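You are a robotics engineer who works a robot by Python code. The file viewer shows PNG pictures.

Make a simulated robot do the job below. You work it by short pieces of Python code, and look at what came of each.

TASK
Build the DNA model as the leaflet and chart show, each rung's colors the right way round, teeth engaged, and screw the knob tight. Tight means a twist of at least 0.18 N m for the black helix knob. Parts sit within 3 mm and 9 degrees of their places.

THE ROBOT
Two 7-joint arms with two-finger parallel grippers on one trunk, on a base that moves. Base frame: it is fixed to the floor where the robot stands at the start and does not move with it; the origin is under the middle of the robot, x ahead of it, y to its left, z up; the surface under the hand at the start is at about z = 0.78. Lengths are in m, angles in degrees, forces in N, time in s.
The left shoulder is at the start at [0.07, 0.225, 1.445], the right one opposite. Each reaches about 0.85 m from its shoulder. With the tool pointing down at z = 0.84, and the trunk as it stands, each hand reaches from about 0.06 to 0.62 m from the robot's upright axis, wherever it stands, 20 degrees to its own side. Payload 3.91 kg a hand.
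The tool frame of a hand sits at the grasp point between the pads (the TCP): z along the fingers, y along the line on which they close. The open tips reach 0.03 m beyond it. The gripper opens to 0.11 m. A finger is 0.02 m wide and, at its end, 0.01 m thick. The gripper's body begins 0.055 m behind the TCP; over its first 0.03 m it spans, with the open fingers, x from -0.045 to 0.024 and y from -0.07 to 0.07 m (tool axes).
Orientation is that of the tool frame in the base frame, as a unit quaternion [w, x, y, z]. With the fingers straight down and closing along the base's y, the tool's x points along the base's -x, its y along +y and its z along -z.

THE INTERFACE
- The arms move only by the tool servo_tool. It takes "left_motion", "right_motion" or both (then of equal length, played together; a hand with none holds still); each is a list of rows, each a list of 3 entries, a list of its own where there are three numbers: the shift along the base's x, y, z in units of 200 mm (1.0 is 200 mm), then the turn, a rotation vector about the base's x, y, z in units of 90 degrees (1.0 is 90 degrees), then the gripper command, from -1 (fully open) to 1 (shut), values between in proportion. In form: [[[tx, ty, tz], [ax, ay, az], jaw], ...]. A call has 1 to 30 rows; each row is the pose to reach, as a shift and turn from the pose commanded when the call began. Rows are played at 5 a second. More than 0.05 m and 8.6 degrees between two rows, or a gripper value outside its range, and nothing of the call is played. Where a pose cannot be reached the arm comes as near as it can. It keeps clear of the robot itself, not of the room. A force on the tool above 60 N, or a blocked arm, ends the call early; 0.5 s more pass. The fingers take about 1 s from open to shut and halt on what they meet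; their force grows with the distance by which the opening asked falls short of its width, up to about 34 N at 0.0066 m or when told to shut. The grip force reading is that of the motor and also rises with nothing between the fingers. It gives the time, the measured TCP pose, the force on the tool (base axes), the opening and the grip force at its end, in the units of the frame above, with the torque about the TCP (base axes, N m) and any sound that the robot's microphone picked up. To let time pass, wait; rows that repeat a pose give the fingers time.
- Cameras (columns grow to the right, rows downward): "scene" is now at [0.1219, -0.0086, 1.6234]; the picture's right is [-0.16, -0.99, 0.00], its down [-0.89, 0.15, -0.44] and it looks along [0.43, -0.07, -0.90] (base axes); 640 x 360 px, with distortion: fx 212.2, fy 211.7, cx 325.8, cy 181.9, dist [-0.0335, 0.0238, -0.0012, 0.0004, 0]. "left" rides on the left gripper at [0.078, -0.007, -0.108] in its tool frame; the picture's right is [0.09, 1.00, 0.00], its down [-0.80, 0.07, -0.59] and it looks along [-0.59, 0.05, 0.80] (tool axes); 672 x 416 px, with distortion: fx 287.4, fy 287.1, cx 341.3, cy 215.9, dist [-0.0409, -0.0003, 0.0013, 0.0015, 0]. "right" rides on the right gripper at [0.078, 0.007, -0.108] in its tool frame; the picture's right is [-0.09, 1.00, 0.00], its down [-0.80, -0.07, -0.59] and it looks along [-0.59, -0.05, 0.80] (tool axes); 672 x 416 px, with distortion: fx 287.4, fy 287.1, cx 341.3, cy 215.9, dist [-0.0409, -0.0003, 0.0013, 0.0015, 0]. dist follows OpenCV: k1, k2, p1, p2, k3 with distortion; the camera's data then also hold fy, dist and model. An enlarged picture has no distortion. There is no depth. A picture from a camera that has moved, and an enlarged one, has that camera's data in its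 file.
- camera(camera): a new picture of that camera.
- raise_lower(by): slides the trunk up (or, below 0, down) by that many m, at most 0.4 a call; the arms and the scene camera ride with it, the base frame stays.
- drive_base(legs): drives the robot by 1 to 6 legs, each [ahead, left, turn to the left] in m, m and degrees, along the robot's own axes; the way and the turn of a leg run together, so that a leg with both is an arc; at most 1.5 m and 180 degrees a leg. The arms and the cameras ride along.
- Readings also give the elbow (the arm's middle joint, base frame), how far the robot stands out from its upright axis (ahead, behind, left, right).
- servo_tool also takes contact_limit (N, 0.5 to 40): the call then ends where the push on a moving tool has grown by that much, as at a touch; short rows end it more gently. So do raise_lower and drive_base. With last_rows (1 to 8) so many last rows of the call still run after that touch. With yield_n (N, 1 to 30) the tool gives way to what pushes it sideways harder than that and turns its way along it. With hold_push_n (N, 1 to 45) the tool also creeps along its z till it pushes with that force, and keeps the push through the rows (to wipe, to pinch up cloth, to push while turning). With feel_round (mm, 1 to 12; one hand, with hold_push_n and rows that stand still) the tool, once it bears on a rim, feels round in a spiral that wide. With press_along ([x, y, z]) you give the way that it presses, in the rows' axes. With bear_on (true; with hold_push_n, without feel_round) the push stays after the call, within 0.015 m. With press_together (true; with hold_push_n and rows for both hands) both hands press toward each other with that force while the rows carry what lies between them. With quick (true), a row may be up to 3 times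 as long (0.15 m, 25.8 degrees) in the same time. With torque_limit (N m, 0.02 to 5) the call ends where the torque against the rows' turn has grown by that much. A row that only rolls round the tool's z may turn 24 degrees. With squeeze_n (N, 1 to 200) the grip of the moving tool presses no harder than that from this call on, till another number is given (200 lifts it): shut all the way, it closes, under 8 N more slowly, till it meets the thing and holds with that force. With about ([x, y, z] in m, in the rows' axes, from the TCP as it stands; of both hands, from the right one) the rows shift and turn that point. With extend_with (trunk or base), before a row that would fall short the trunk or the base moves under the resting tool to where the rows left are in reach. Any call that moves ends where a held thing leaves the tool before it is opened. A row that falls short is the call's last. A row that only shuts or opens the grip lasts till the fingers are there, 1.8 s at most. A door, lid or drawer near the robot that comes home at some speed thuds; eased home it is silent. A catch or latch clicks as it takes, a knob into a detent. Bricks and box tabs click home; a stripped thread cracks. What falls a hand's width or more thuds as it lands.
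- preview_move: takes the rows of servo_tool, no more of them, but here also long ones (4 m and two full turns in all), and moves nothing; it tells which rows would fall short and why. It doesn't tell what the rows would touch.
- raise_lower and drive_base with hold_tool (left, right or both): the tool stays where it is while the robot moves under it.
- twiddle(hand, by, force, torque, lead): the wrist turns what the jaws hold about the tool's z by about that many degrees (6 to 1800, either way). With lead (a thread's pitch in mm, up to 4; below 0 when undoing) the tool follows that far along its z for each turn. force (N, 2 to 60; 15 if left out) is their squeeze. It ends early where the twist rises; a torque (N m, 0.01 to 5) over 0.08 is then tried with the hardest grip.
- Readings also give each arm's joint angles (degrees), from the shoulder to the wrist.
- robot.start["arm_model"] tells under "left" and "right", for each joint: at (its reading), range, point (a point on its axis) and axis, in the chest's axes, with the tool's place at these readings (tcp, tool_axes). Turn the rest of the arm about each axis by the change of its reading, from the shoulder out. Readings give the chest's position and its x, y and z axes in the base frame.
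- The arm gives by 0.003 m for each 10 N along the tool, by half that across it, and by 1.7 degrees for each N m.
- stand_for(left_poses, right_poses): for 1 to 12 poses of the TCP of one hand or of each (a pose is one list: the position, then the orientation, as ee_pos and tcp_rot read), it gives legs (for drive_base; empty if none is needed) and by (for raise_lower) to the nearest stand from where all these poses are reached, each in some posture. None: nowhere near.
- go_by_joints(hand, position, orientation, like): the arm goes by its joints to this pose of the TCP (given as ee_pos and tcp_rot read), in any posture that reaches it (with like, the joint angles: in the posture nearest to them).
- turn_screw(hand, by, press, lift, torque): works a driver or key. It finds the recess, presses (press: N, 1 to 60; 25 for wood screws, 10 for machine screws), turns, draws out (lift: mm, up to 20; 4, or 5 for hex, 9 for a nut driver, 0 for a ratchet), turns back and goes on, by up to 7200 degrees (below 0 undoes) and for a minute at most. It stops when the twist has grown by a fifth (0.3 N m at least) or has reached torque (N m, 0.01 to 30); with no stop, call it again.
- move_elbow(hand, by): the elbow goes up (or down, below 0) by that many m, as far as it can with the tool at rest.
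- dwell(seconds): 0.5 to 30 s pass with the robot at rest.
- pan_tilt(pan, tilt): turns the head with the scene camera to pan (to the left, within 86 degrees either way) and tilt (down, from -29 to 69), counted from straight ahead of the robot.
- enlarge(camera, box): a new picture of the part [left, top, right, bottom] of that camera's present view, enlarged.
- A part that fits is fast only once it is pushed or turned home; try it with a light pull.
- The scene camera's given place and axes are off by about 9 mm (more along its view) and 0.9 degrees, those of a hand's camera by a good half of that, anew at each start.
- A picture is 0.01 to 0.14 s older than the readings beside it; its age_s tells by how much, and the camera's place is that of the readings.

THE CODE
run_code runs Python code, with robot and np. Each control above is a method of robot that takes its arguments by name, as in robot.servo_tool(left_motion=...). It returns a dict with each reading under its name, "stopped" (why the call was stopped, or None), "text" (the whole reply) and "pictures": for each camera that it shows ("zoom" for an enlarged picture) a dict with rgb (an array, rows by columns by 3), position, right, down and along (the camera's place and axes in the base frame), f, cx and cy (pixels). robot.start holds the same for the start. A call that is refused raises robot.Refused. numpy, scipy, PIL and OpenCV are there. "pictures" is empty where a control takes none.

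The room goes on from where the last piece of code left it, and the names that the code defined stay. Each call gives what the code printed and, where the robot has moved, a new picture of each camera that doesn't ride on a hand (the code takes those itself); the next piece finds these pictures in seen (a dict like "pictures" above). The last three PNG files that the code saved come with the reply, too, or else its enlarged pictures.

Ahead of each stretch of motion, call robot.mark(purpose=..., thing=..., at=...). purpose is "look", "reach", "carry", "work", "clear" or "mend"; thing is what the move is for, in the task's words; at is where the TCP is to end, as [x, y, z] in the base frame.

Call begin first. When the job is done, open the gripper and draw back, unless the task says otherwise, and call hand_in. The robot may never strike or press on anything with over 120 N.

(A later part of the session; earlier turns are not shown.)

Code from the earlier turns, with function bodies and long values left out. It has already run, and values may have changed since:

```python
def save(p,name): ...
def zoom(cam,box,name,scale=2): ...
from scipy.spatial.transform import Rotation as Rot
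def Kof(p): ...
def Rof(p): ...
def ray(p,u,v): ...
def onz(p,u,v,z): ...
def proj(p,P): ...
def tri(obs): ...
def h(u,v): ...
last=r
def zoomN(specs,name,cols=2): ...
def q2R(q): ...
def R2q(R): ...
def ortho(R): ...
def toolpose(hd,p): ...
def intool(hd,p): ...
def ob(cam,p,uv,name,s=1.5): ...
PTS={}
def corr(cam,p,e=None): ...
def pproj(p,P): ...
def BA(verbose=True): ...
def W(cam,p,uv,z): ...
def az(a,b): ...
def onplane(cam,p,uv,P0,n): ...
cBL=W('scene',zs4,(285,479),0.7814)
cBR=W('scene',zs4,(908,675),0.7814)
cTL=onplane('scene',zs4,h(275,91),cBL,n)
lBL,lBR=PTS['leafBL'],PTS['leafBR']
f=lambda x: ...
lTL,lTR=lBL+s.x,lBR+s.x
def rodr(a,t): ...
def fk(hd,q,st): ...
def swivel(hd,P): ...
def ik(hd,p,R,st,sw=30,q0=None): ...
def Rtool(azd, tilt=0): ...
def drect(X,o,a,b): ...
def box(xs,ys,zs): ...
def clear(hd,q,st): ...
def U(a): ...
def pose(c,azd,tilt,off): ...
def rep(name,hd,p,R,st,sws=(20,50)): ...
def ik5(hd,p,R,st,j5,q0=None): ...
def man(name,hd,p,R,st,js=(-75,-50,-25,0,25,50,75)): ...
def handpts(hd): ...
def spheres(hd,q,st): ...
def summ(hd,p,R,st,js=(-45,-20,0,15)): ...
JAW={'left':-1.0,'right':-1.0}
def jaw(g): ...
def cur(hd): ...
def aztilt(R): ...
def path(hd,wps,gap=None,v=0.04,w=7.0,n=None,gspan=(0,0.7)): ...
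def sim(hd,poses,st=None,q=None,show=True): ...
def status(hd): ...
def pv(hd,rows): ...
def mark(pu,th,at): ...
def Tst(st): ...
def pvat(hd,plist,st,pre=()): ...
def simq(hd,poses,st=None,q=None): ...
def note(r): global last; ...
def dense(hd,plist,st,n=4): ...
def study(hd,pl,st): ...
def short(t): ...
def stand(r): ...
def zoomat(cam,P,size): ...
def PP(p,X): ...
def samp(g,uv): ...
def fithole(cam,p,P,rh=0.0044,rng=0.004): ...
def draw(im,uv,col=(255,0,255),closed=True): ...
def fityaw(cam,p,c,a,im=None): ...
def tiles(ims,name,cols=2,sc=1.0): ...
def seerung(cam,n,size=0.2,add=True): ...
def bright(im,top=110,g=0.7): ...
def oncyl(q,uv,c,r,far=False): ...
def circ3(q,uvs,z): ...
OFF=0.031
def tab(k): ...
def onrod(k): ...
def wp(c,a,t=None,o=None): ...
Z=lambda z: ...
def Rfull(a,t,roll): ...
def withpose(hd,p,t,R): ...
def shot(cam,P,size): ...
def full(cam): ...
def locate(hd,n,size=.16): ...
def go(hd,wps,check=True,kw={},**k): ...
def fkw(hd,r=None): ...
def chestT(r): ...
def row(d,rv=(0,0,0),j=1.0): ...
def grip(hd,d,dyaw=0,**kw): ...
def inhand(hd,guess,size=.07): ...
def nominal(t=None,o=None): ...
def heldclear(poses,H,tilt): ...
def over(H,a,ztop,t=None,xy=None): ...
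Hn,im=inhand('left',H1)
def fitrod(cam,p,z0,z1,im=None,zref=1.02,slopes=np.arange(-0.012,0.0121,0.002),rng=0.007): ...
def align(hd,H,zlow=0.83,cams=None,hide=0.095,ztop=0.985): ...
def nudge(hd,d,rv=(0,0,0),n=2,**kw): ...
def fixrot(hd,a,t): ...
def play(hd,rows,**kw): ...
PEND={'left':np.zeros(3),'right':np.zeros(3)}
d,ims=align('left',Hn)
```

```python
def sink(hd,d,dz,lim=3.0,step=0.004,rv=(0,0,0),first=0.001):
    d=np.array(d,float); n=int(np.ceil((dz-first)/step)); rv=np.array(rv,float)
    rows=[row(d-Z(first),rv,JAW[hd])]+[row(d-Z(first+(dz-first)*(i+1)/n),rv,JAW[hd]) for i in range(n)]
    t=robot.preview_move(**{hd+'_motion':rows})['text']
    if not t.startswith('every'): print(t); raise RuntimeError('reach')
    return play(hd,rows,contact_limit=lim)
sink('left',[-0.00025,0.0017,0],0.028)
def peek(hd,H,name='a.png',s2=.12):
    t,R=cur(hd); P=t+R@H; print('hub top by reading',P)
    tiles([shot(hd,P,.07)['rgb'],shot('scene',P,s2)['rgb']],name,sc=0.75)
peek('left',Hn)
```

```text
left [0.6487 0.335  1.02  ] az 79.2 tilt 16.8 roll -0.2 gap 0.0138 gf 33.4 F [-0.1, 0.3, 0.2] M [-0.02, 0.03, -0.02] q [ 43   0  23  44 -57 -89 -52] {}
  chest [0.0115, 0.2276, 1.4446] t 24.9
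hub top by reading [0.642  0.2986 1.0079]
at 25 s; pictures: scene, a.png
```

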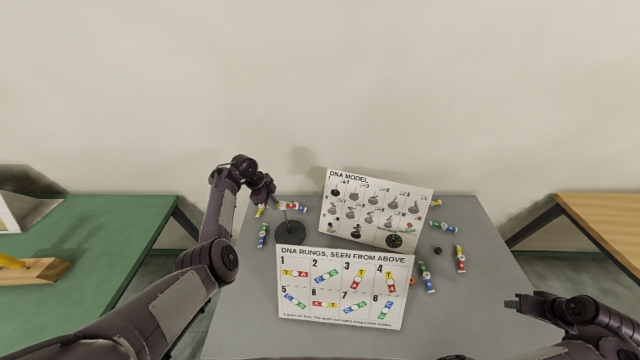

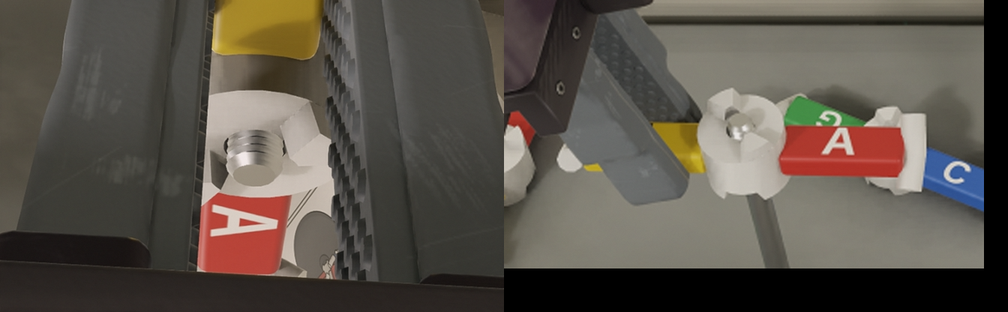

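```python
st=stand(last); s2=st[:3]+(st[3]-0.11,); t,R=cur('left')
print(clear('left',np.array(last['left_joint angles']),s2)); print(clear('right',np.array(last['right_joint angles']),s2))
sim('left',[(t-Z(.11+dz),R) for dz in np.linspace(0.01,0.068,6)],s2)
print(robot.preview_move(left_motion=[row(-Z(dz)) for dz in np.linspace(0.01,0.07,7)])['text'])
note(robot.raise_lower(by=-0.11,contact_limit=4)); status('left'); status('right'); print(last['chest position'],last['time'])
peek('left',Hn,s2=.3)
```

```text
{'chart': (79, 'fore'), 'leaf': (169, 'hand'), 'wall': (188, 'hand'), 'rodarm': (28, 'flange'), 'rodhand': (2, 'hand')}
{'chart': (182, 'upper'), 'leaf': (278, 'hand'), 'wall': (537, 'hand'), 'rodarm': (582, 'upper'), 'rodhand': (755, 'hand')}
sim left 6 err0 [ 44   5  12  29 -43 -73 -63] {'rodarm': (27, 'flange', 1), 'rodhand': (4, 'hand', 0)}
every row is in reach
left [0.6491 0.3359 0.9099] az 79.2 tilt 16.8 roll -0.2 gap 0.0138 gf 33.8 F [0.7, -0.3, 0.1] M [0.01, 0.0, -0.02] q [ 43   1  22  42 -58 -88 -50] {'rodarm': (30, 'flange'), 'rodhand': (4, 'hand')}
right [ 0.1925 -0.3783  0.8415] az 152.1 tilt 16.0 roll 0.3 gap 0.0458 gf 0.0 F [-0.2, 0.2, -0.1] M [-0.01, -0.02, -0.01] q [  6  -2  79  91 -44 -79 -16] {}
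[0.0109, 0.2299, 1.3382] 32.5
hub top by reading [0.6424 0.2995 0.8978]
at 32 s; pictures: scene, a.png
```

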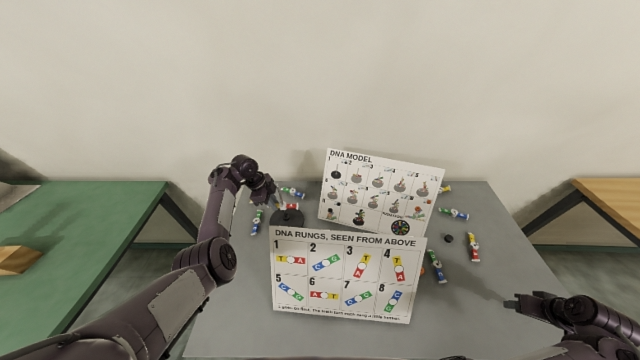

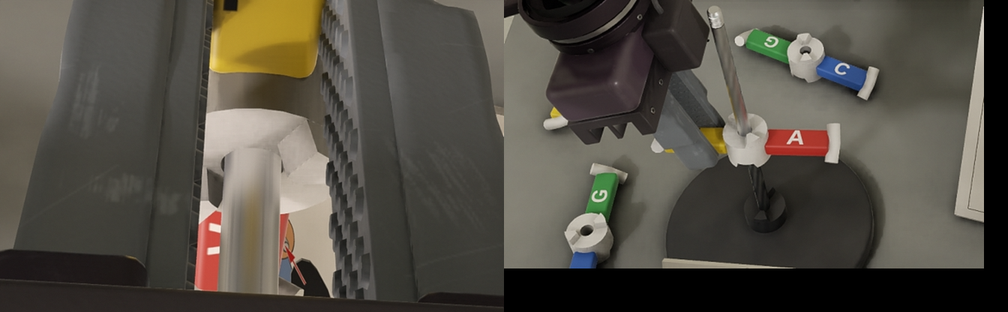

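```python
def seat(hd,dz,lim=3.0,over_=0.003):
    zs=list(np.linspace(0,dz-0.009,max(1,int(np.ceil((dz-0.009)/0.012)))+1)[1:])+list(np.arange(dz-0.007,dz+over_+1e-6,0.002))
    rows=[row(-Z(z),(0,0,0),JAW[hd]) for z in zs]
    t,R=cur(hd); sim(hd,[(t-Z(z),R) for z in zs])
    t=robot.preview_move(**{hd+'_motion':rows})['text']
    if not t.startswith('every'): print(t); raise RuntimeError('reach')
    return play(hd,rows,contact_limit=lim)
seat('left',0.0638,over_=0.002)
t,R=cur('left'); P=t+R@Hn; print(P)
tiles([shot('left',P,.07)['rgb'],shot('scene',P,.12)['rgb'],full('left'),bright(shot('left',P-Z(.02),.12)['rgb'],200)],'a.png',sc=.75)
```

```text
sim left 10 err0 [ 45   5  11  27 -43 -72 -62] {'rodarm': (28, 'flange', 1), 'rodhand': (5, 'hand', 0)}
left [0.6498 0.3363 0.8453] az 79.1 tilt 17.0 roll -0.2 gap 0.0138 gf 33.9 F [0.7, 0.2, 2.1] M [-0.04, -0.02, 0.01] q [ 45   5  12  29 -45 -73 -60] {'rodarm': (27, 'flange'), 'rodhand': (4, 'hand')}
  chest [0.0104, 0.23, 1.3382] t 36.1
[0.643  0.2999 0.8334]
at 36 s; pictures: scene, a.png
```

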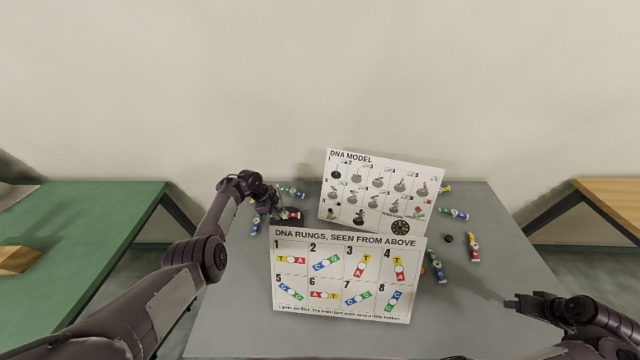

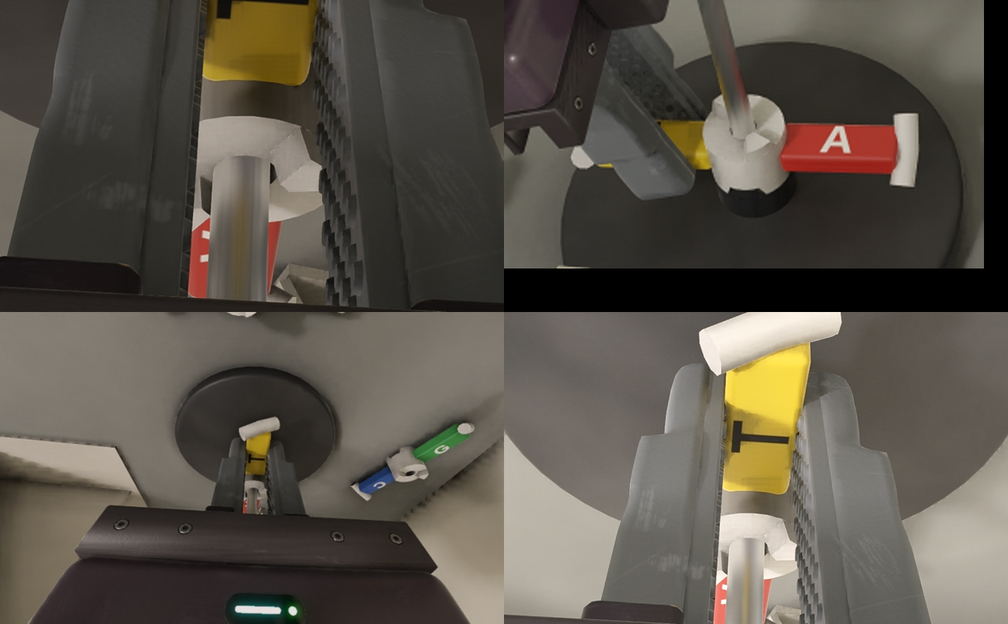

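```python
def release(hd,g=0.042):
    return play(hd,[row([0,0,0],j=jaw(0.022)),row([0,0,0],j=jaw(g))])
t,R=cur('left')
mark('clear','A-T rung 1',t+Z(.03)+U(79)*.012)
release('left')
wps=[(t+Z(.025)+U(79)*.006,79,17),(t+Z(.045)+U(79)*.05,105,17),wp(tab('CG_L2')+Z(.045),170)]
rows,poses=path('left',wps+[wp(tab('CG_L2'),170)]); sim('left',poses); pv('left',rows)
man('CGL2','left',*pose(tab('CG_L2'),170,17,OFF),stand(last))
tiles([full('left'),shot('scene',P,.12)['rgb']],'a.png',sc=.75)
```

```text
left_mean force : [-0.07, 0.11, 0.84]
right_mean force : [-0.11, -0.28, -0.15]
left [0.6497 0.3335 0.8435] az 79.1 tilt 17.1 roll -0.3 gap 0.0413 gf 0.0 F [0.5, 0.0, -0.8] M [0.03, -0.04, 0.02] q [ 44   5  12  29 -45 -73 -60] {'rodarm': (27, 'flange'), 'rodhand': (4, 'hand')}
  chest [0.0109, 0.2299, 1.3382] t 37.2
sim left 17 err0 [ 14   3   9  69 -10 -67  -1] {'rodarm': (30, 'flange', 0), 'rodhand': (6, 'hand', 0)}
preview: every row is in reach
CGL2 sw14 [ 14  10   4  68 -25 -64  19] {}
CGL2 sw-5 [ 14  -1  13  70   0 -67 -14] {}
CGL2 sw-24 [ 19 -11  22  68  25 -64 -46] {'chart': (28, 'fore')}
at 37 s; pictures: scene, a.png
```

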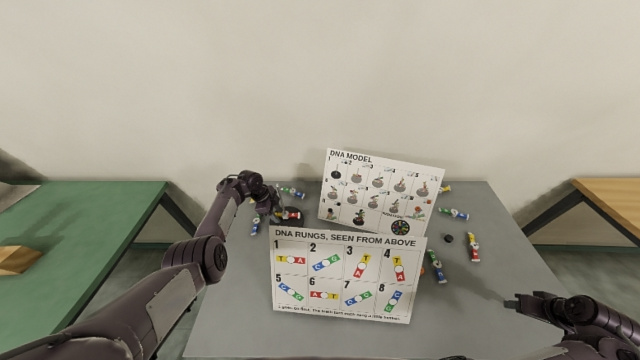

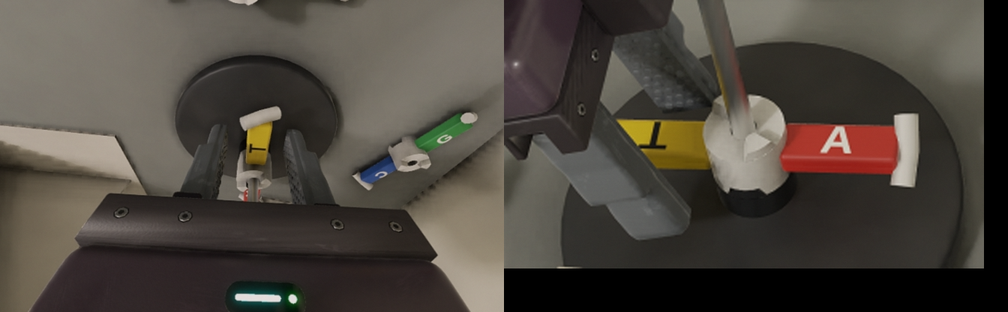

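```python
mark('reach','C-G rung 2',wp(tab('CG_L2'),170)[0])
wps=[(t+Z(.028)+U(79)*.006,79,17),(t+Z(.04)+U(79)*.055,110,17),wp(tab('CG_L2')+Z(.04),170)]
go('left',wps,v=0.03)
c,a,im=locate('left','CG_L2')
assert abs(a-170)<2
go('left',[wp(c,a)],v=0.015)
c,a,im2=locate('left','CG_L2',.12)
d=wp(c,a)[0]-cur('left')[0]; print(d*1000,d@U(a)*1000,d@U(a+90)*1000)
tiles([im,im2],'a.png',sc=.75)
```

```text
sim left 17 err0 [ 13   2  11  77 -10 -74  -2] {'rodarm': (29, 'flange', 0), 'rodhand': (5, 'hand', 0)}
preview: every row is in reach
left [0.6139 0.4314 0.8545] az 169.9 tilt 16.9 roll -0.1 gap 0.0413 gf 0.1 F [0.9, -0.6, -0.2] M [0.02, -0.01, -0.02] q [ 13   2  12  78 -13 -75   0] {}
  chest [0.0094, 0.2285, 1.3356] t 41.6
  miss mm [0.1 1.7 1.7]
locate CG_L2 [0.6515 0.4225 0.8009] [ 0.3 -0.6] r 4.38 s 0.76 az 170.3 lat -0.1
sim left 5 err0 [ 14   4   9  69 -11 -67   0] {'rodhand': (66, 'hand', 2)}
preview: every row is in reach
left [0.6152 0.4298 0.8108] az 170.3 tilt 16.9 roll -0.2 gap 0.0413 gf 0.6 F [-2.8, 1.3, 3.6] M [0.12, 0.12, 0.07] q [ 14   3   9  70 -11 -67   0] {}
  chest [0.0089, 0.2292, 1.3353] t 43.0
  miss mm [ 1.2  0.9 -2. ]
locate CG_L2 [0.6506 0.4238 0.8009] [-0.6  0.7] r 4.34 s 0.75 az 169.5 lat 0.2
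[-2.0112  0.9144  2.0369] 2.1443134568972755 -0.5317591599479748
at 43 s; pictures: scene, a.png
```

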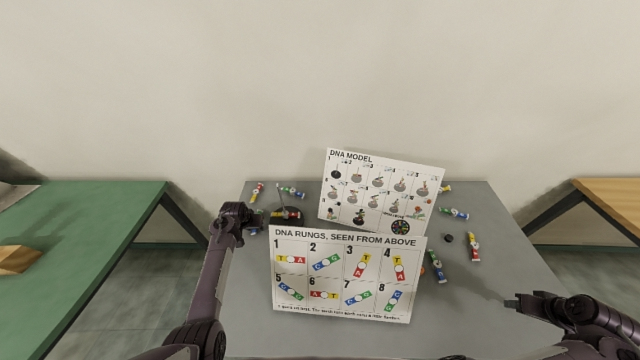

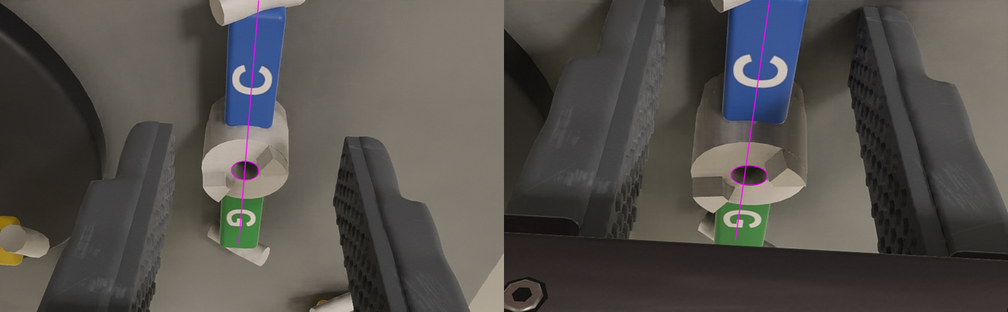

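```python
OFF=0.032
d=wp(c,170.0)[0]-cur('left')[0]; d[2]=0.003
grip('left',d,-0.3)
H2,im=inhand('left',nominal()); 
t,R=cur('left'); print(t+R@H2)
tiles([shot('left',t+R@H2-Z(.02),.12)['rgb'],im],'a.png',sc=.75)
```

```text
left_mean force : [0.05, 0.09, 0.09]
right_mean force : [0.07, -0.04, 0.05]
left [0.6116 0.4305 0.8164] az 169.9 tilt 17.3 roll 0.3 gap 0.0139 gf 33.5 F [-0.1, -0.4, 0.3] M [0.01, 0.01, -0.01] q [ 13   3   9  72 -11 -68   0] {}
  chest [0.0094, 0.229, 1.3348] t 44.6
in hand [-31.8286  -0.3711  22.2154] r 4.35 s 0.78
[0.648  0.4237 0.8046]
at 45 s; pictures: scene, a.png
```

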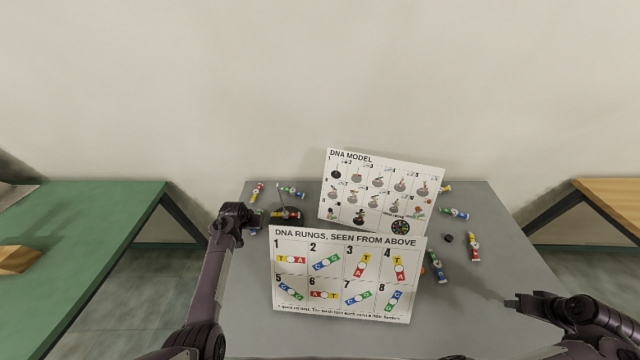

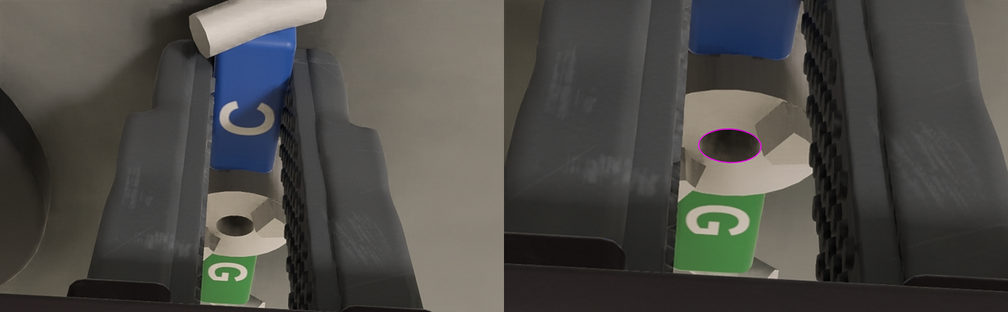

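```python
H2,im=inhand('left',H2+R.T@(-Z(.0028)-U(170)*.004))
mark('carry','C-G rung 2',over(H2,115,0.8555)[0])
note(robot.raise_lower(by=float(last['trunk travel left (down, up)'][1]))); status('left'); print(last['chest position'])
t=cur('left')[0]
wps=[([.615,.425,.99],150,17.3),([.62,.385,1.055],125,17.3),over(H2,115,1.043,17.3,xy=[0.6435,0.2995])]
rows,poses=path('left',wps,v=0.03); heldclear(poses,H2,17)
go('left',wps,v=0.03)
note(robot.dwell(seconds=0.5))
Hn,im=inhand('left',H2)
d,ims=align('left',Hn,zlow=0.86); tiles(ims,'a.png',sc=0.6)
```

```text
in hand [-35.2218  -0.2128  26.2053] r 4.48 s 0.79
left [0.6112 0.4289 0.9254] az 169.9 tilt 17.3 roll 0.3 gap 0.0138 gf 33.7 F [-0.2, 0.6, -0.4] M [0.01, 0.0, 0.01] q [ 13   3   9  72 -11 -68   0] {}
[0.0101, 0.2297, 1.4447]
held vs rod mm 9 row 8
sim left 11 err0 [ 29 -10  25  74 -44 -95 -31] {'rodhand': (66, 'hand', 0)}
preview: every row is in reach
left [0.6274 0.337  1.0577] az 115.3 tilt 17.1 roll -0.3 gap 0.0138 gf 34.0 F [-0.6, 0.0, 0.1] M [0.0, -0.02, 0.01] q [ 29 -10  26  75 -45 -96 -30] {}
  chest [0.0106, 0.2292, 1.4447] t 49.2
  miss mm [ 1.2 -0.1  0.2]
left_mean force : [-0.07, -0.07, -0.34]
right_mean force : [-0.05, 0.15, 0.62]
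in hand [-35.1509  -0.1801  26.1833] r 4.45 s 0.78
left n=[0.89 0.46] rod-model -1.1 slope 0.002 r 4.00 q 16.9 | hole-reading [0. 0.] r 4.45 s 0.79 | need -0.80
scene n=[-0.19  0.98] rod-model -0.2 slope -0.008 r 3.85 q 48.0 | hole-reading [ 0.2 -0.2] r 4.33 s 0.76 | need 0.52
shift needed mm [-1.04  0.32] by readings [0.1 0.6] pending [0. 0. 0.]
at 50 s; pictures: scene, a.png
```

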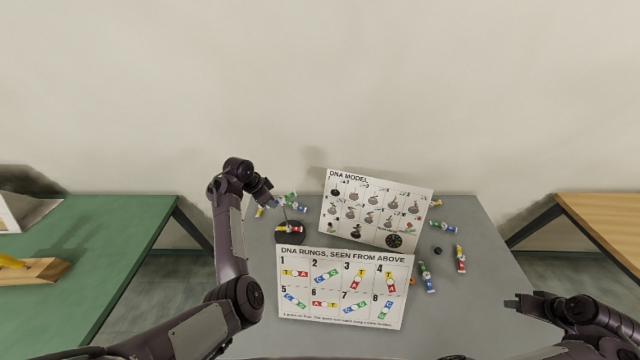

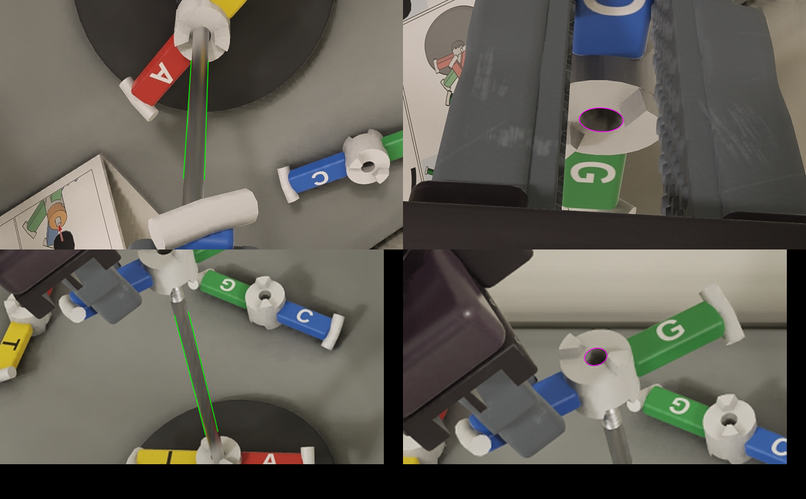

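```python
PTS['tip'][2]=1.012
r=sink('left',[-0.001,0.0005,0],0.036,first=0.004)
t,R=cur('left'); P=t+R@Hn; print(P)
if not r['stopped']:
    rows=[row(-Z(z)) for z in np.linspace(0.012,P[2]-0.8535,14)]; pv('left',rows); sim('left',[(t-Z(z),R) for z in np.linspace(0.012,P[2]-0.8535,14)])
peek('left',Hn)
```

```text
left [0.6266 0.3381 1.0219] az 115.4 tilt 17.1 roll -0.4 gap 0.0138 gf 33.8 F [0.0, -1.0, 0.1] M [0.0, -0.02, -0.02] q [ 27  -7  22  70 -44 -89 -30] {}
  chest [0.0104, 0.2292, 1.4447] t 52.0
[0.6441 0.3007 1.0072]
preview: every row is in reach
sim left 14 err0 [ 32   3   8  35 -27 -57 -40] {'rodarm': (35, 'flange', 10), 'rodhand': (11, 'hand', 6)}
hub top by reading [0.6441 0.3007 1.0072]
at 52 s; pictures: scene, a.png
```

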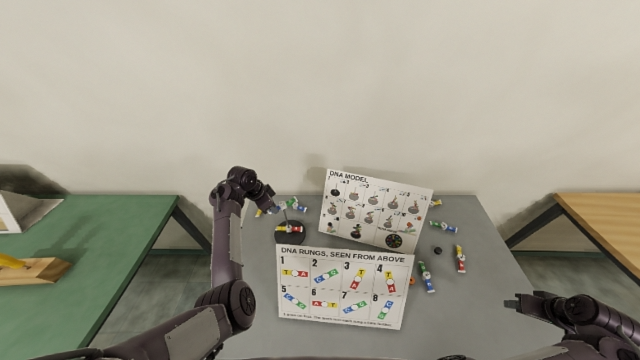

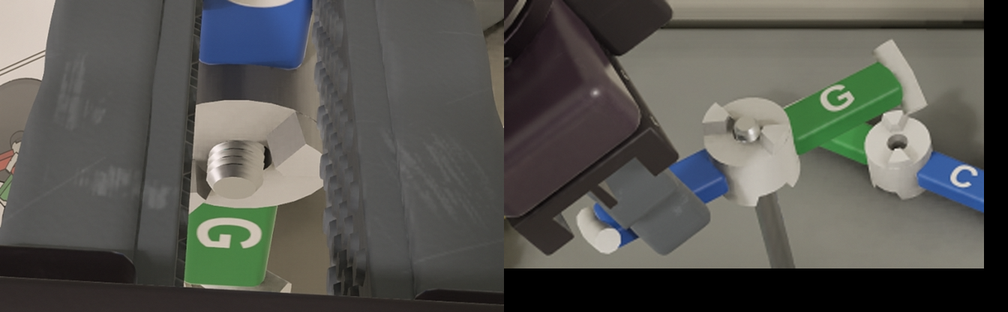

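```python
def ZTOP(k): return 0.8332+0.022*(k-1)
seat('left',P[2]-ZTOP(2),over_=0.002)
t,R=cur('left'); P=t+R@Hn; print(P,ZTOP(2))
tiles([shot('left',P-Z(.02),.14)['rgb'],shot('scene',P-Z(.01),.12)['rgb']],'a.png')
```

```text
sim left 17 err0 [ 32   3   8  36 -27 -57 -40] {'rodarm': (35, 'flange', 10), 'rodhand': (11, 'hand', 6)}
STOPPED: stopped in row 13 (left hand): the force on the tool changed by as much as was asked; the commanded pose now lies on the row's line, as far along as the tool got
stopped in row 13 (left hand) : the force on the tool changed by as much as was asked; the commanded pose now lies on the row's line, as far along as the tool got
left [0.6258 0.3374 0.882 ] az 115.1 tilt 17.2 roll -0.4 gap 0.0138 gf 34.3 F [2.5, -1.7, -0.2] M [0.01, -0.04, 0.08] q [ 29   3   8  43 -31 -61 -36] {'rodarm': (34, 'flange'), 'rodhand': (10, 'hand')}
  chest [0.011, 0.2284, 1.4454] t 58.4
[0.6431 0.2999 0.8674] 0.8552000000000001
at 58 s; pictures: scene, a.png
```

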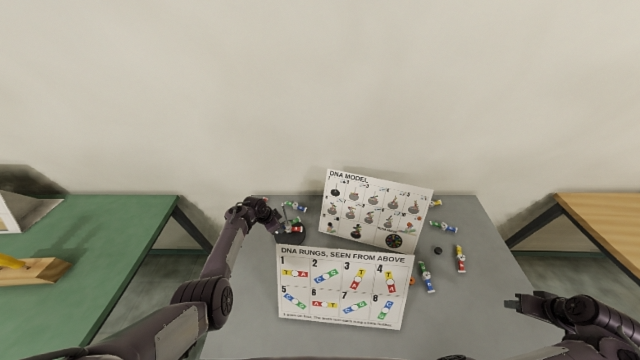

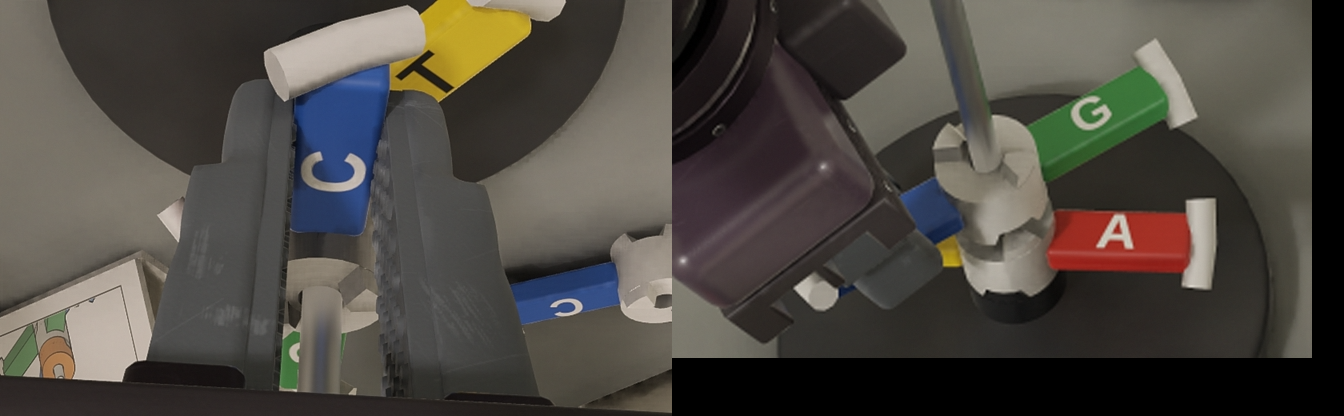

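```python
sink('left',[0.0008,-0.0005,0],0.014,lim=5,step=0.002)
t,R=cur('left'); P=t+R@Hn; print(P,ZTOP(2))
tiles([shot('left',P-Z(.02),.14)['rgb'],shot('scene',P-Z(.01),.12)['rgb']],'a.png',sc=.75)
```

```text
left [0.6265 0.3374 0.8699] az 115.0 tilt 17.4 roll -0.3 gap 0.0138 gf 34.2 F [-0.4, 0.9, 4.6] M [-0.08, -0.04, -0.02] q [ 31   3   7  38 -29 -58 -38] {'rodarm': (35, 'flange'), 'rodhand': (11, 'hand')}
  chest [0.0092, 0.2293, 1.4446] t 60.3
[0.6437 0.2998 0.8554] 0.8552000000000001
at 60 s; pictures: scene, a.png
```

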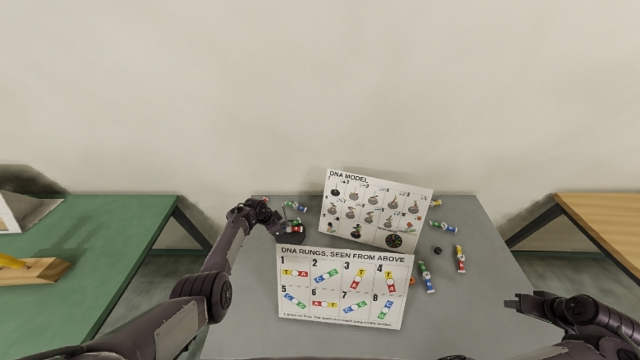

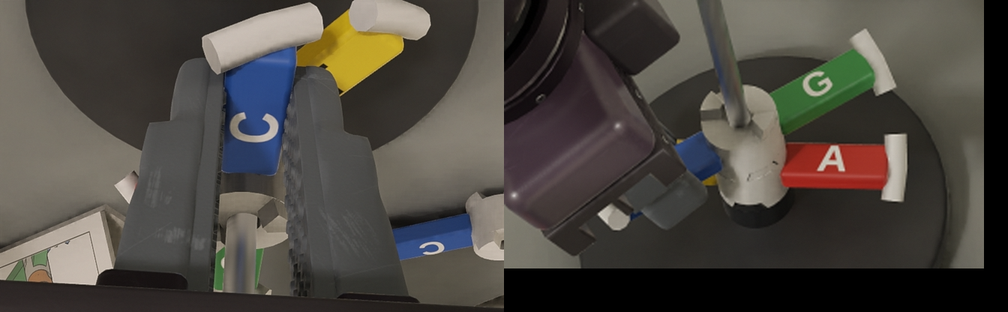

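```python
t,R=cur('left')
mark('clear','C-G rung 2',t+Z(.03)+U(115)*.012)
release('left')
Rb,tb=Tst(stand(last)); hdg=stand(last)[2]
for y in (-0.05,-0.1,-0.15,-0.2):
    pl=[(Rb@np.array([x,yy,0])+[tb[0],tb[1],z],Rtool(180+hdg)) for x,yy,z in ((0.25,-0.3,0.72),(0.12,y,0.70),(-0.05,y,0.70))]
    print(y,short(pvat('right',pl,stand(last))))
for st in ((0.17,0.2,8,1.4445),(0.15,0.2,10,1.4445),(0.15,0.18,15,1.4445),(0.17,0.21,3,1.4445)):
    print(st)
    pre=[pose([.45,-.25,.98],150,17,OFF),pose([.52,-.1,1.10],147,17,OFF),pose([.6,.15,1.08],147,17,OFF)]
    print(' 3',short(pvat('right',pre+[pose(onrod(k),151,17,OFF) for k in (10.6,9,8,7,6,5,4,3)],st)),summ('right',*pose(onrod(3),151,17,OFF),st))
    print(' 5',short(pvat('right',[pose([.55,-.4,.9],59,0,-.035),pose([.5,-.2,1.08],110,0,-.035),pose([.6,.15,1.08],160,0,-.035)]+[pose(onrod(k),a,0,-.035) for k,a in ((10.6,175),(10.6,223),(9,223),(8,223),(7,223),(6,223),(5,223))],st)))
    print(' L4',short(pvat('left',[pose(tab('AT_L1')+Z(.1),161,17,OFF),pose([.72,.42,.98],100,17,OFF),pose(onrod(11),50,17,OFF)]+[pose(onrod(k),7,17,OFF) for k in (10.6,9,8,7,6,5,4)],st)),summ('left',*pose(tab('AT_L1'),161,17,OFF),st[:3]+(1.35,)))
```

```text
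left_mean force : [-0.19, 0.04, 1.19]
right_mean force : [-0.21, 0.17, -0.09]
left [0.6267 0.3375 0.8697] az 115.3 tilt 16.7 roll -0.2 gap 0.0416 gf 0.0 F [-0.4, -0.2, -0.1] M [-0.02, 0.05, 0.0] q [ 31   3   6  38 -28 -58 -38] {'rodarm': (33, 'flange'), 'rodhand': (10, 'hand')}
  chest [0.0107, 0.229, 1.4441] t 61.9
-0.05 row 3  the arm would meet the robot's body 0.094 0.0
-0.1 row 3  the arm would meet the robot's body 0.091 0.0
-0.15 ok
-0.2 ok
(0.17, 0.2, 8, 1.4445)
 3 row 2, 3, 4, 5, 6, 7, 8, 9, 10, 11  joint 4, 5, 7 at its end (1 is at the shoulder) 0.026 1.0 32r/32r/32r/16c
 5 row 3, 4, 5, 6, 7, 8, 9, 10  the arm would meet the robot's body 0.297 39.0
 L4 row 8, 9, 10  joint 3 at its end (1 is at the shoulder) 0.013 0.0 104w/104w/75c/58c
(0.15, 0.2, 10, 1.4445)
 3 row 2, 3, 4, 5, 6, 7, 8, 9, 10, 11  joint 4, 5, 7 at its end (1 is at the shoulder) 0.027 1.0 32r/32r/32r/14c
 5 row 3, 4, 5, 6, 7, 8, 9, 10  the arm would meet the robot's body 0.276 35.0
 L4 row 5, 6, 7, 8, 9, 10  joint 3 at its end (1 is at the shoulder) 0.034 0.0 x/104w/95c/85r
(0.15, 0.18, 15, 1.4445)
 3 row 2, 3, 4, 5, 6, 7, 8, 9, 10, 11  joint 4, 5 at its end (1 is at the shoulder) 0.041 1.0 32r/32r/32r/17c
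 5 row 3, 4, 5, 6, 7, 8, 9, 10  the arm would meet the robot's body 0.26 33.0
 L4 row 1, 4, 5, 6, 7, 8, 9, 10  joint 4 at its end (1 is at the shoulder) 0.013 2.0 x/x/x/x
(0.17, 0.21, 3, 1.4445)
 3 row 2, 3, 4, 5, 6, 7, 8, 9, 10, 11  joint 5, 7 at its end (1 is at the shoulder) 0.028 1.0 32r/32r/32r/13c
 5 row 3, 4, 5, 6, 7, 8, 9, 10  the arm would meet the robot's body 0.329 43.0
 L4 row 10  joint 3 at its end (1 is at the shoulder) 0.016 0.0 104w/104w/71c/50c
at 62 s; pictures: scene
```

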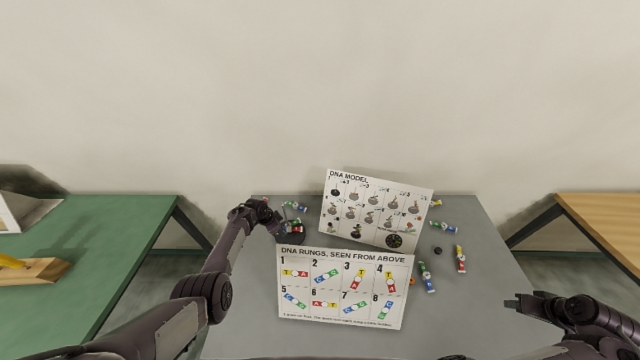

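```python
def go2(wl,wr,kl={},kr={}):
    n=max(len(path('left',wl,**kl)[0]),len(path('right',wr,**kr)[0]))
    rl,pl=path('left',wl,n=n,**kl); rr,pr=path('right',wr,n=n,**kr); sim('left',pl); sim('right',pr)
    t=robot.preview_move(left_motion=rl,right_motion=rr)['text']; print(t[:400])
    if not t.startswith('every'): raise RuntimeError('reach')
    note(robot.servo_tool(left_motion=rl,right_motion=rr)); JAW['left']=rl[-1][2]; JAW['right']=rr[-1][2]; status('left'); status('right')
t,R=cur('left')
mark('reach','A-T rung 3',wp(tab('AT_R1'),154.8)[0])
go2([(t+Z(.028)+U(115)*.006,115,17),([.62,.39,.925],125,17),([.63,.45,.95],146,17)],[wp(tab('AT_R1')+Z(.045),154.8)],kl=dict(v=.03),kr=dict(v=.03))
c,a,im=locate('right','AT_R1')
tiles([full('right'),im],'a.png',sc=.75)
```

```text
sim left 9 err0 [ 20   3  21  66 -27 -73 -19] {'rodarm': (35, 'flange', 0), 'rodhand': (11, 'hand', 0)}
sim right 9 err0 [ 13  13  42  54 -15 -56 -14] {}
every row is in reach
left [0.6287 0.4481 0.9503] az 145.6 tilt 17.3 roll 0.1 gap 0.0416 gf 0.0 F [-0.2, 0.2, -0.3] M [0.03, 0.0, 0.04] q [ 19   3  21  68 -30 -73 -18] {}
right [ 0.3767 -0.3794  0.8606] az 154.7 tilt 17.1 roll -0.2 gap 0.0458 gf 0.1 F [-0.3, -0.1, -0.6] M [0.01, 0.01, -0.01] q [ 13  14  42  55 -16 -57 -12] {}
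locate AT_R1 [ 0.41   -0.395   0.8009] [ 0.  -0.4] r 4.30 s 0.80 az 155.3 lat 0.2
at 65 s; pictures: scene, a.png
```

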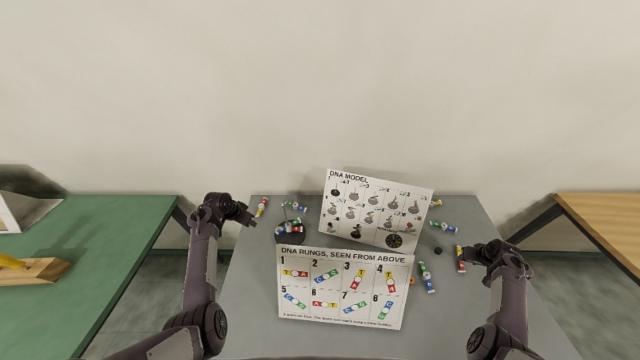

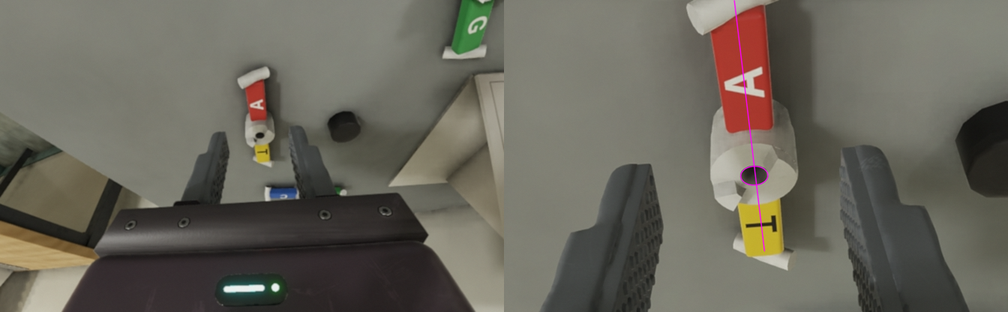

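```python
pk=shot('right',[0.456,-0.323,0.79],.08)
go('right',[wp(c+Z(.0015),155.1)],v=0.015)
c,a,im2=locate('right','AT_R1',.12)
d=wp(c,a)[0]-cur('right')[0]; print(d*1000,d@U(a)*1000,d@U(a+90)*1000)
tiles([bright(pk['rgb'],140),im2,shot('scene',c,.12)['rgb']],'a.png',3,sc=.66)
```

```text
sim right 6 err0 [ 18  18  39  37 -13 -46 -16] {}
preview: every row is in reach
right [ 0.3742 -0.3776  0.813 ] az 155.4 tilt 17.1 roll -0.0 gap 0.0458 gf 0.1 F [0.5, 0.6, 0.7] M [0.02, 0.02, 0.0] q [ 17  17  40  39 -14 -46 -15] {}
  chest [0.0103, 0.2283, 1.4461] t 66.2
  miss mm [-0.4  0.9 -1.3]
locate AT_R1 [ 0.4088 -0.3949  0.8009] [-1.1 -0.3] r 4.32 s 0.62 az 155.4 lat 0.4
[-0.8126 -0.9975 -0.1581] 0.32260542930034003 1.2454899353688866
at 66 s; pictures: scene, a.png
```

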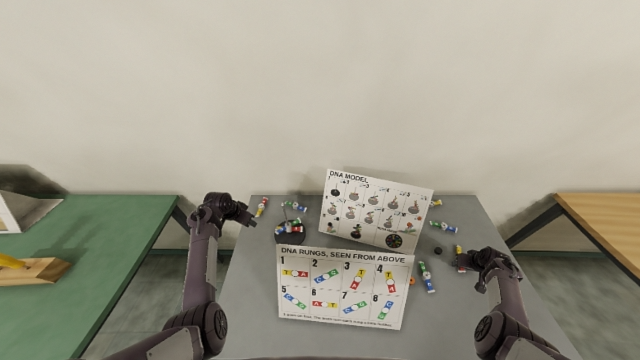

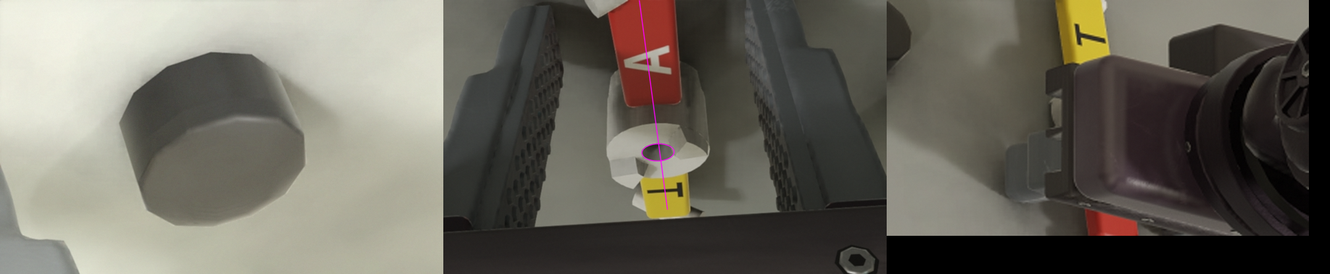

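```python
d=U(a+90)*0.0012-U(a)*0.0005
grip('right',d)
H3,im=inhand('right',nominal())
t,R=cur('right')
tiles([shot('right',t+R@H3-Z(.02),.12)['rgb'],im],'a.png',sc=.75)
def ride(p,R,sa,sb):
    Ra,ta=Tst(sa);Rb,tb=Tst(sb); return Rb@Ra.T@(np.array(p)-ta)+tb,Rb@Ra.T@R
B=(0.17,0.205,6,1.4445)
for nm_,pre in (('a',[pose([.42,-.39,.9],155,17,OFF),pose([.49,-.17,1.02],150,17,OFF),pose([.54,.05,1.04],140,17,OFF)]),('b',[pose([.42,-.39,.9],155,17,OFF),pose([.49,-.17,1.0],175,17,OFF),pose([.57,.05,1.0],150,17,OFF)])):
    pl=pre+[ride(*pose(onrod(k),151,17,OFF),B,stand(last)) for k in (11.5,9,7,5,3)]
    study('right',pl,stand(last))
print(pl[3][0],aztilt(pl[3][1]))
```

```text
left_mean force : [0.15, -0.16, 0.08]
right_mean force : [-0.14, -0.01, -0.36]
right [ 0.3734 -0.3797  0.8131] az 155.1 tilt 16.6 roll -0.1 gap 0.0137 gf 34.2 F [0.3, 0.4, 0.1] M [0.03, 0.03, 0.0] q [ 17  18  40  38 -14 -46 -15] {}
  chest [0.0103, 0.2281, 1.4461] t 68.3
in hand [-35.0403  -0.4059  23.2024] r 4.44 s 0.67
every row is in reach
    1 [ 12  10  43  68 -19 -68 -10] [ 0.141 -0.293 -0.284] {}
    2 [  2   5   6 103  -1 -89  17] [ 0.097 -0.254 -0.298] {}
    3 [ 20   7 -38  92  12 -98  55] [ 0.184 -0.249 -0.275] {}
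    4 [  27   -3  -59   87   17 -106   74] [ 0.213 -0.194 -0.26 ] {}
    5 [ 24  -3 -59  80  18 -97  75] [ 0.199 -0.192 -0.267] {'chart': (25, 'hand')}
    6 [ 23  -4 -59  74  17 -90  75] [ 0.19  -0.187 -0.271] {'chart': (3, 'hand')}
    7 [ 21  -6 -59  66  17 -83  76] [ 0.184 -0.177 -0.272] {'chart': (-27, 'flange')}
    8 [ 21  -9 -58  56  16 -75  77] [ 0.182 -0.162 -0.269] {'chart': (-29, 'flange')}
every row is in reach
    1 [ 12  10  43  68 -19 -68 -10] [ 0.141 -0.293 -0.284] {}
    2 [  5  -5  23  99 -22 -86  -6] [ 0.109 -0.209 -0.297] {}
    3 [ 19   3 -33  84  10 -88  43] [ 0.182 -0.233 -0.277] {}
    4 [  28   -3  -60   87   22 -106   71] [ 0.216 -0.194 -0.258] {}
    5 [ 25  -3 -60  80  22 -97  71] [ 0.2   -0.192 -0.266] {'chart': (25, 'hand')}
    6 [ 23  -5 -60  74  21 -90  72] [ 0.19  -0.185 -0.27 ] {'chart': (3, 'hand')}
    7 [ 21  -7 -59  66  20 -83  72] [ 0.183 -0.174 -0.272] {'chart': (-27, 'flange')}
    8 [ 21 -10 -57  55  19 -75  74] [ 0.18  -0.159 -0.27 ] {'chart': (-29, 'flange')}
[0.4656 0.2239 1.0786] (np.float64(135.98418075490463), np.float64(17.000000000000004))
at 68 s; pictures: scene, a.png
```

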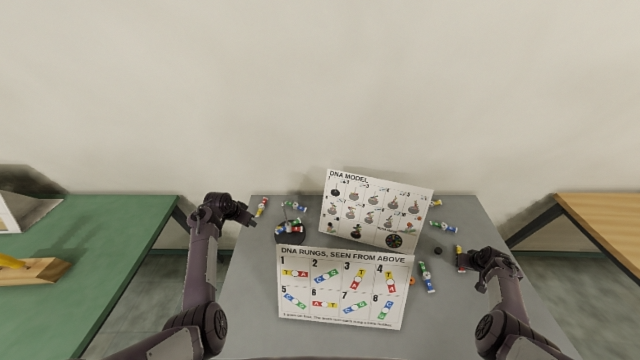

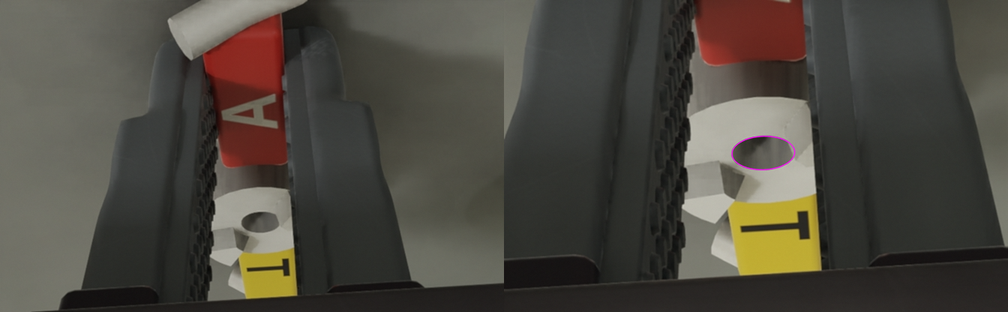

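```python
def drive_to(x,y,hdg,dry=False,**kw):
    x0,y0,h0=last['robot x, y, heading']; dh=hdg-h0; m=np.radians(h0+dh/2); D=np.array([x-x0,y-y0]); k=1 if abs(dh)<1e-3 else np.radians(dh/2)/np.sin(np.radians(dh/2))
    leg=[float(k*(D[0]*np.cos(m)+D[1]*np.sin(m))),float(k*(-D[0]*np.sin(m)+D[1]*np.cos(m))),float(dh)]; s0=np.array(stand(last)); ok=True
    for hd in ('left','right'):
        worst={}; q=np.array(last[hd+'_joint angles'])
        for u in np.linspace(0,1,11):
            st=tuple(s0+u*np.array([D[0],D[1],dh,0])); t,R,_,_=fk(hd,q,st); X=(t+R@[-.015,0,.025])[None]
            cl=clear(hd,q,st); cl['tipchart']=(int(drect(X,cBL,cBR-cBL,cTL-cBL)[0]*1000),''); cl['tipleaf']=(int(drect(X,lBL,lBR-lBL,lTL-lBL)[0]*1000),''); cl['tiprod']=(int(1000*np.hypot(np.linalg.norm(X[0,:2]-PTS['tip'][:2]),max(0,X[0,2]-PTS['tip'][2]))),'')
            for k_,v in cl.items(): worst[k_]=min(worst.get(k_,(999,)),v)
        print(hd,'ends',t,{k_:v for k_,v in worst.items() if v[0]<100}); ok&=min(v[0] for v in worst.values())>=25
    print('leg',leg)
    if dry: return
    assert ok
    note(robot.drive_base(legs=[leg],**kw)); print(last['robot x, y, heading'],last['time']); status('left'); status('right')
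t=cur('right')[0]
mark('carry','A-T rung 3',over(H3,151,ZTOP(3))[0])
go('right',[(t+[.003,.005,.07],155,16.7),([.45,-.18,1.03],150,16.7),([.50,.02,1.07],141,16.7),([.495,.16,1.085],136,16.7)])
drive_to(0.166,0.208,6)
```

```text
sim right 20 err0 [  26    1  -49   90   15 -104   67] {'chart': (50, 'hand', 8)}
preview: every row is in reach
right [0.496  0.1624 1.0835] az 136.2 tilt 16.9 roll 0.1 gap 0.0137 gf 34.3 F [0.1, -0.5, -0.9] M [0.01, 0.01, -0.01] q [  26    2  -50   91   16 -105   66] {}
  chest [0.0131, 0.2313, 1.4454] t 73.5
  miss mm [ 1.   2.4 -1.5]
left ends [0.7102 0.5775 0.9562] {'rodhand': (88, 'hand')}
right ends [0.6559 0.2642 1.0884] {'chart': (72, 'upper'), 'tipchart': (93, ''), 'tiprod': (79, '')}
leg [0.1597016145670677, -0.021562888892636554, 15.1]
[0.1664, 0.2068, 5.9] 75.8
left [0.71   0.5798 0.9499] az 160.6 tilt 17.4 roll -0.1 gap 0.0416 gf 0.1 F [-0.8, -1.1, -0.4] M [0.03, 0.0, 0.05] q [ 19   3  22  68 -30 -73 -18] {}
right [0.6569 0.2668 1.0832] az 151.0 tilt 17.0 roll 0.1 gap 0.0137 gf 34.0 F [0.8, 0.5, -0.2] M [0.0, -0.01, 0.0] q [  26    2  -50   91   16 -105   67] {}
at 76 s; pictures: scene
```

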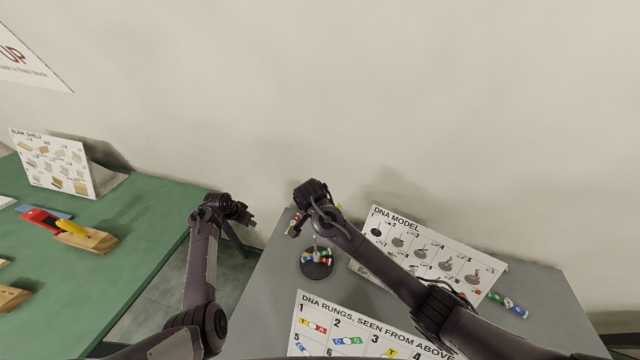

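```python
t,R=cur('right'); P=t+R@H3
tiles([full('right'),full('left'),shot('scene',(P+PTS['tip'])/2,.2)['rgb'],shot('right',PTS['tip']-Z(.06),.25)['rgb']],'a.png')
for z in (1.04,1.0,0.9): print(pproj(corr('left',robot.camera(camera='left')['pictures']['left']),np.r_[PTS['tip'][:2],z]))
```

```text
[-132.1271  339.7568]
[-173.0356  291.1124]
[-68.6096 160.2278]
at 76 s; pictures: a.png
```

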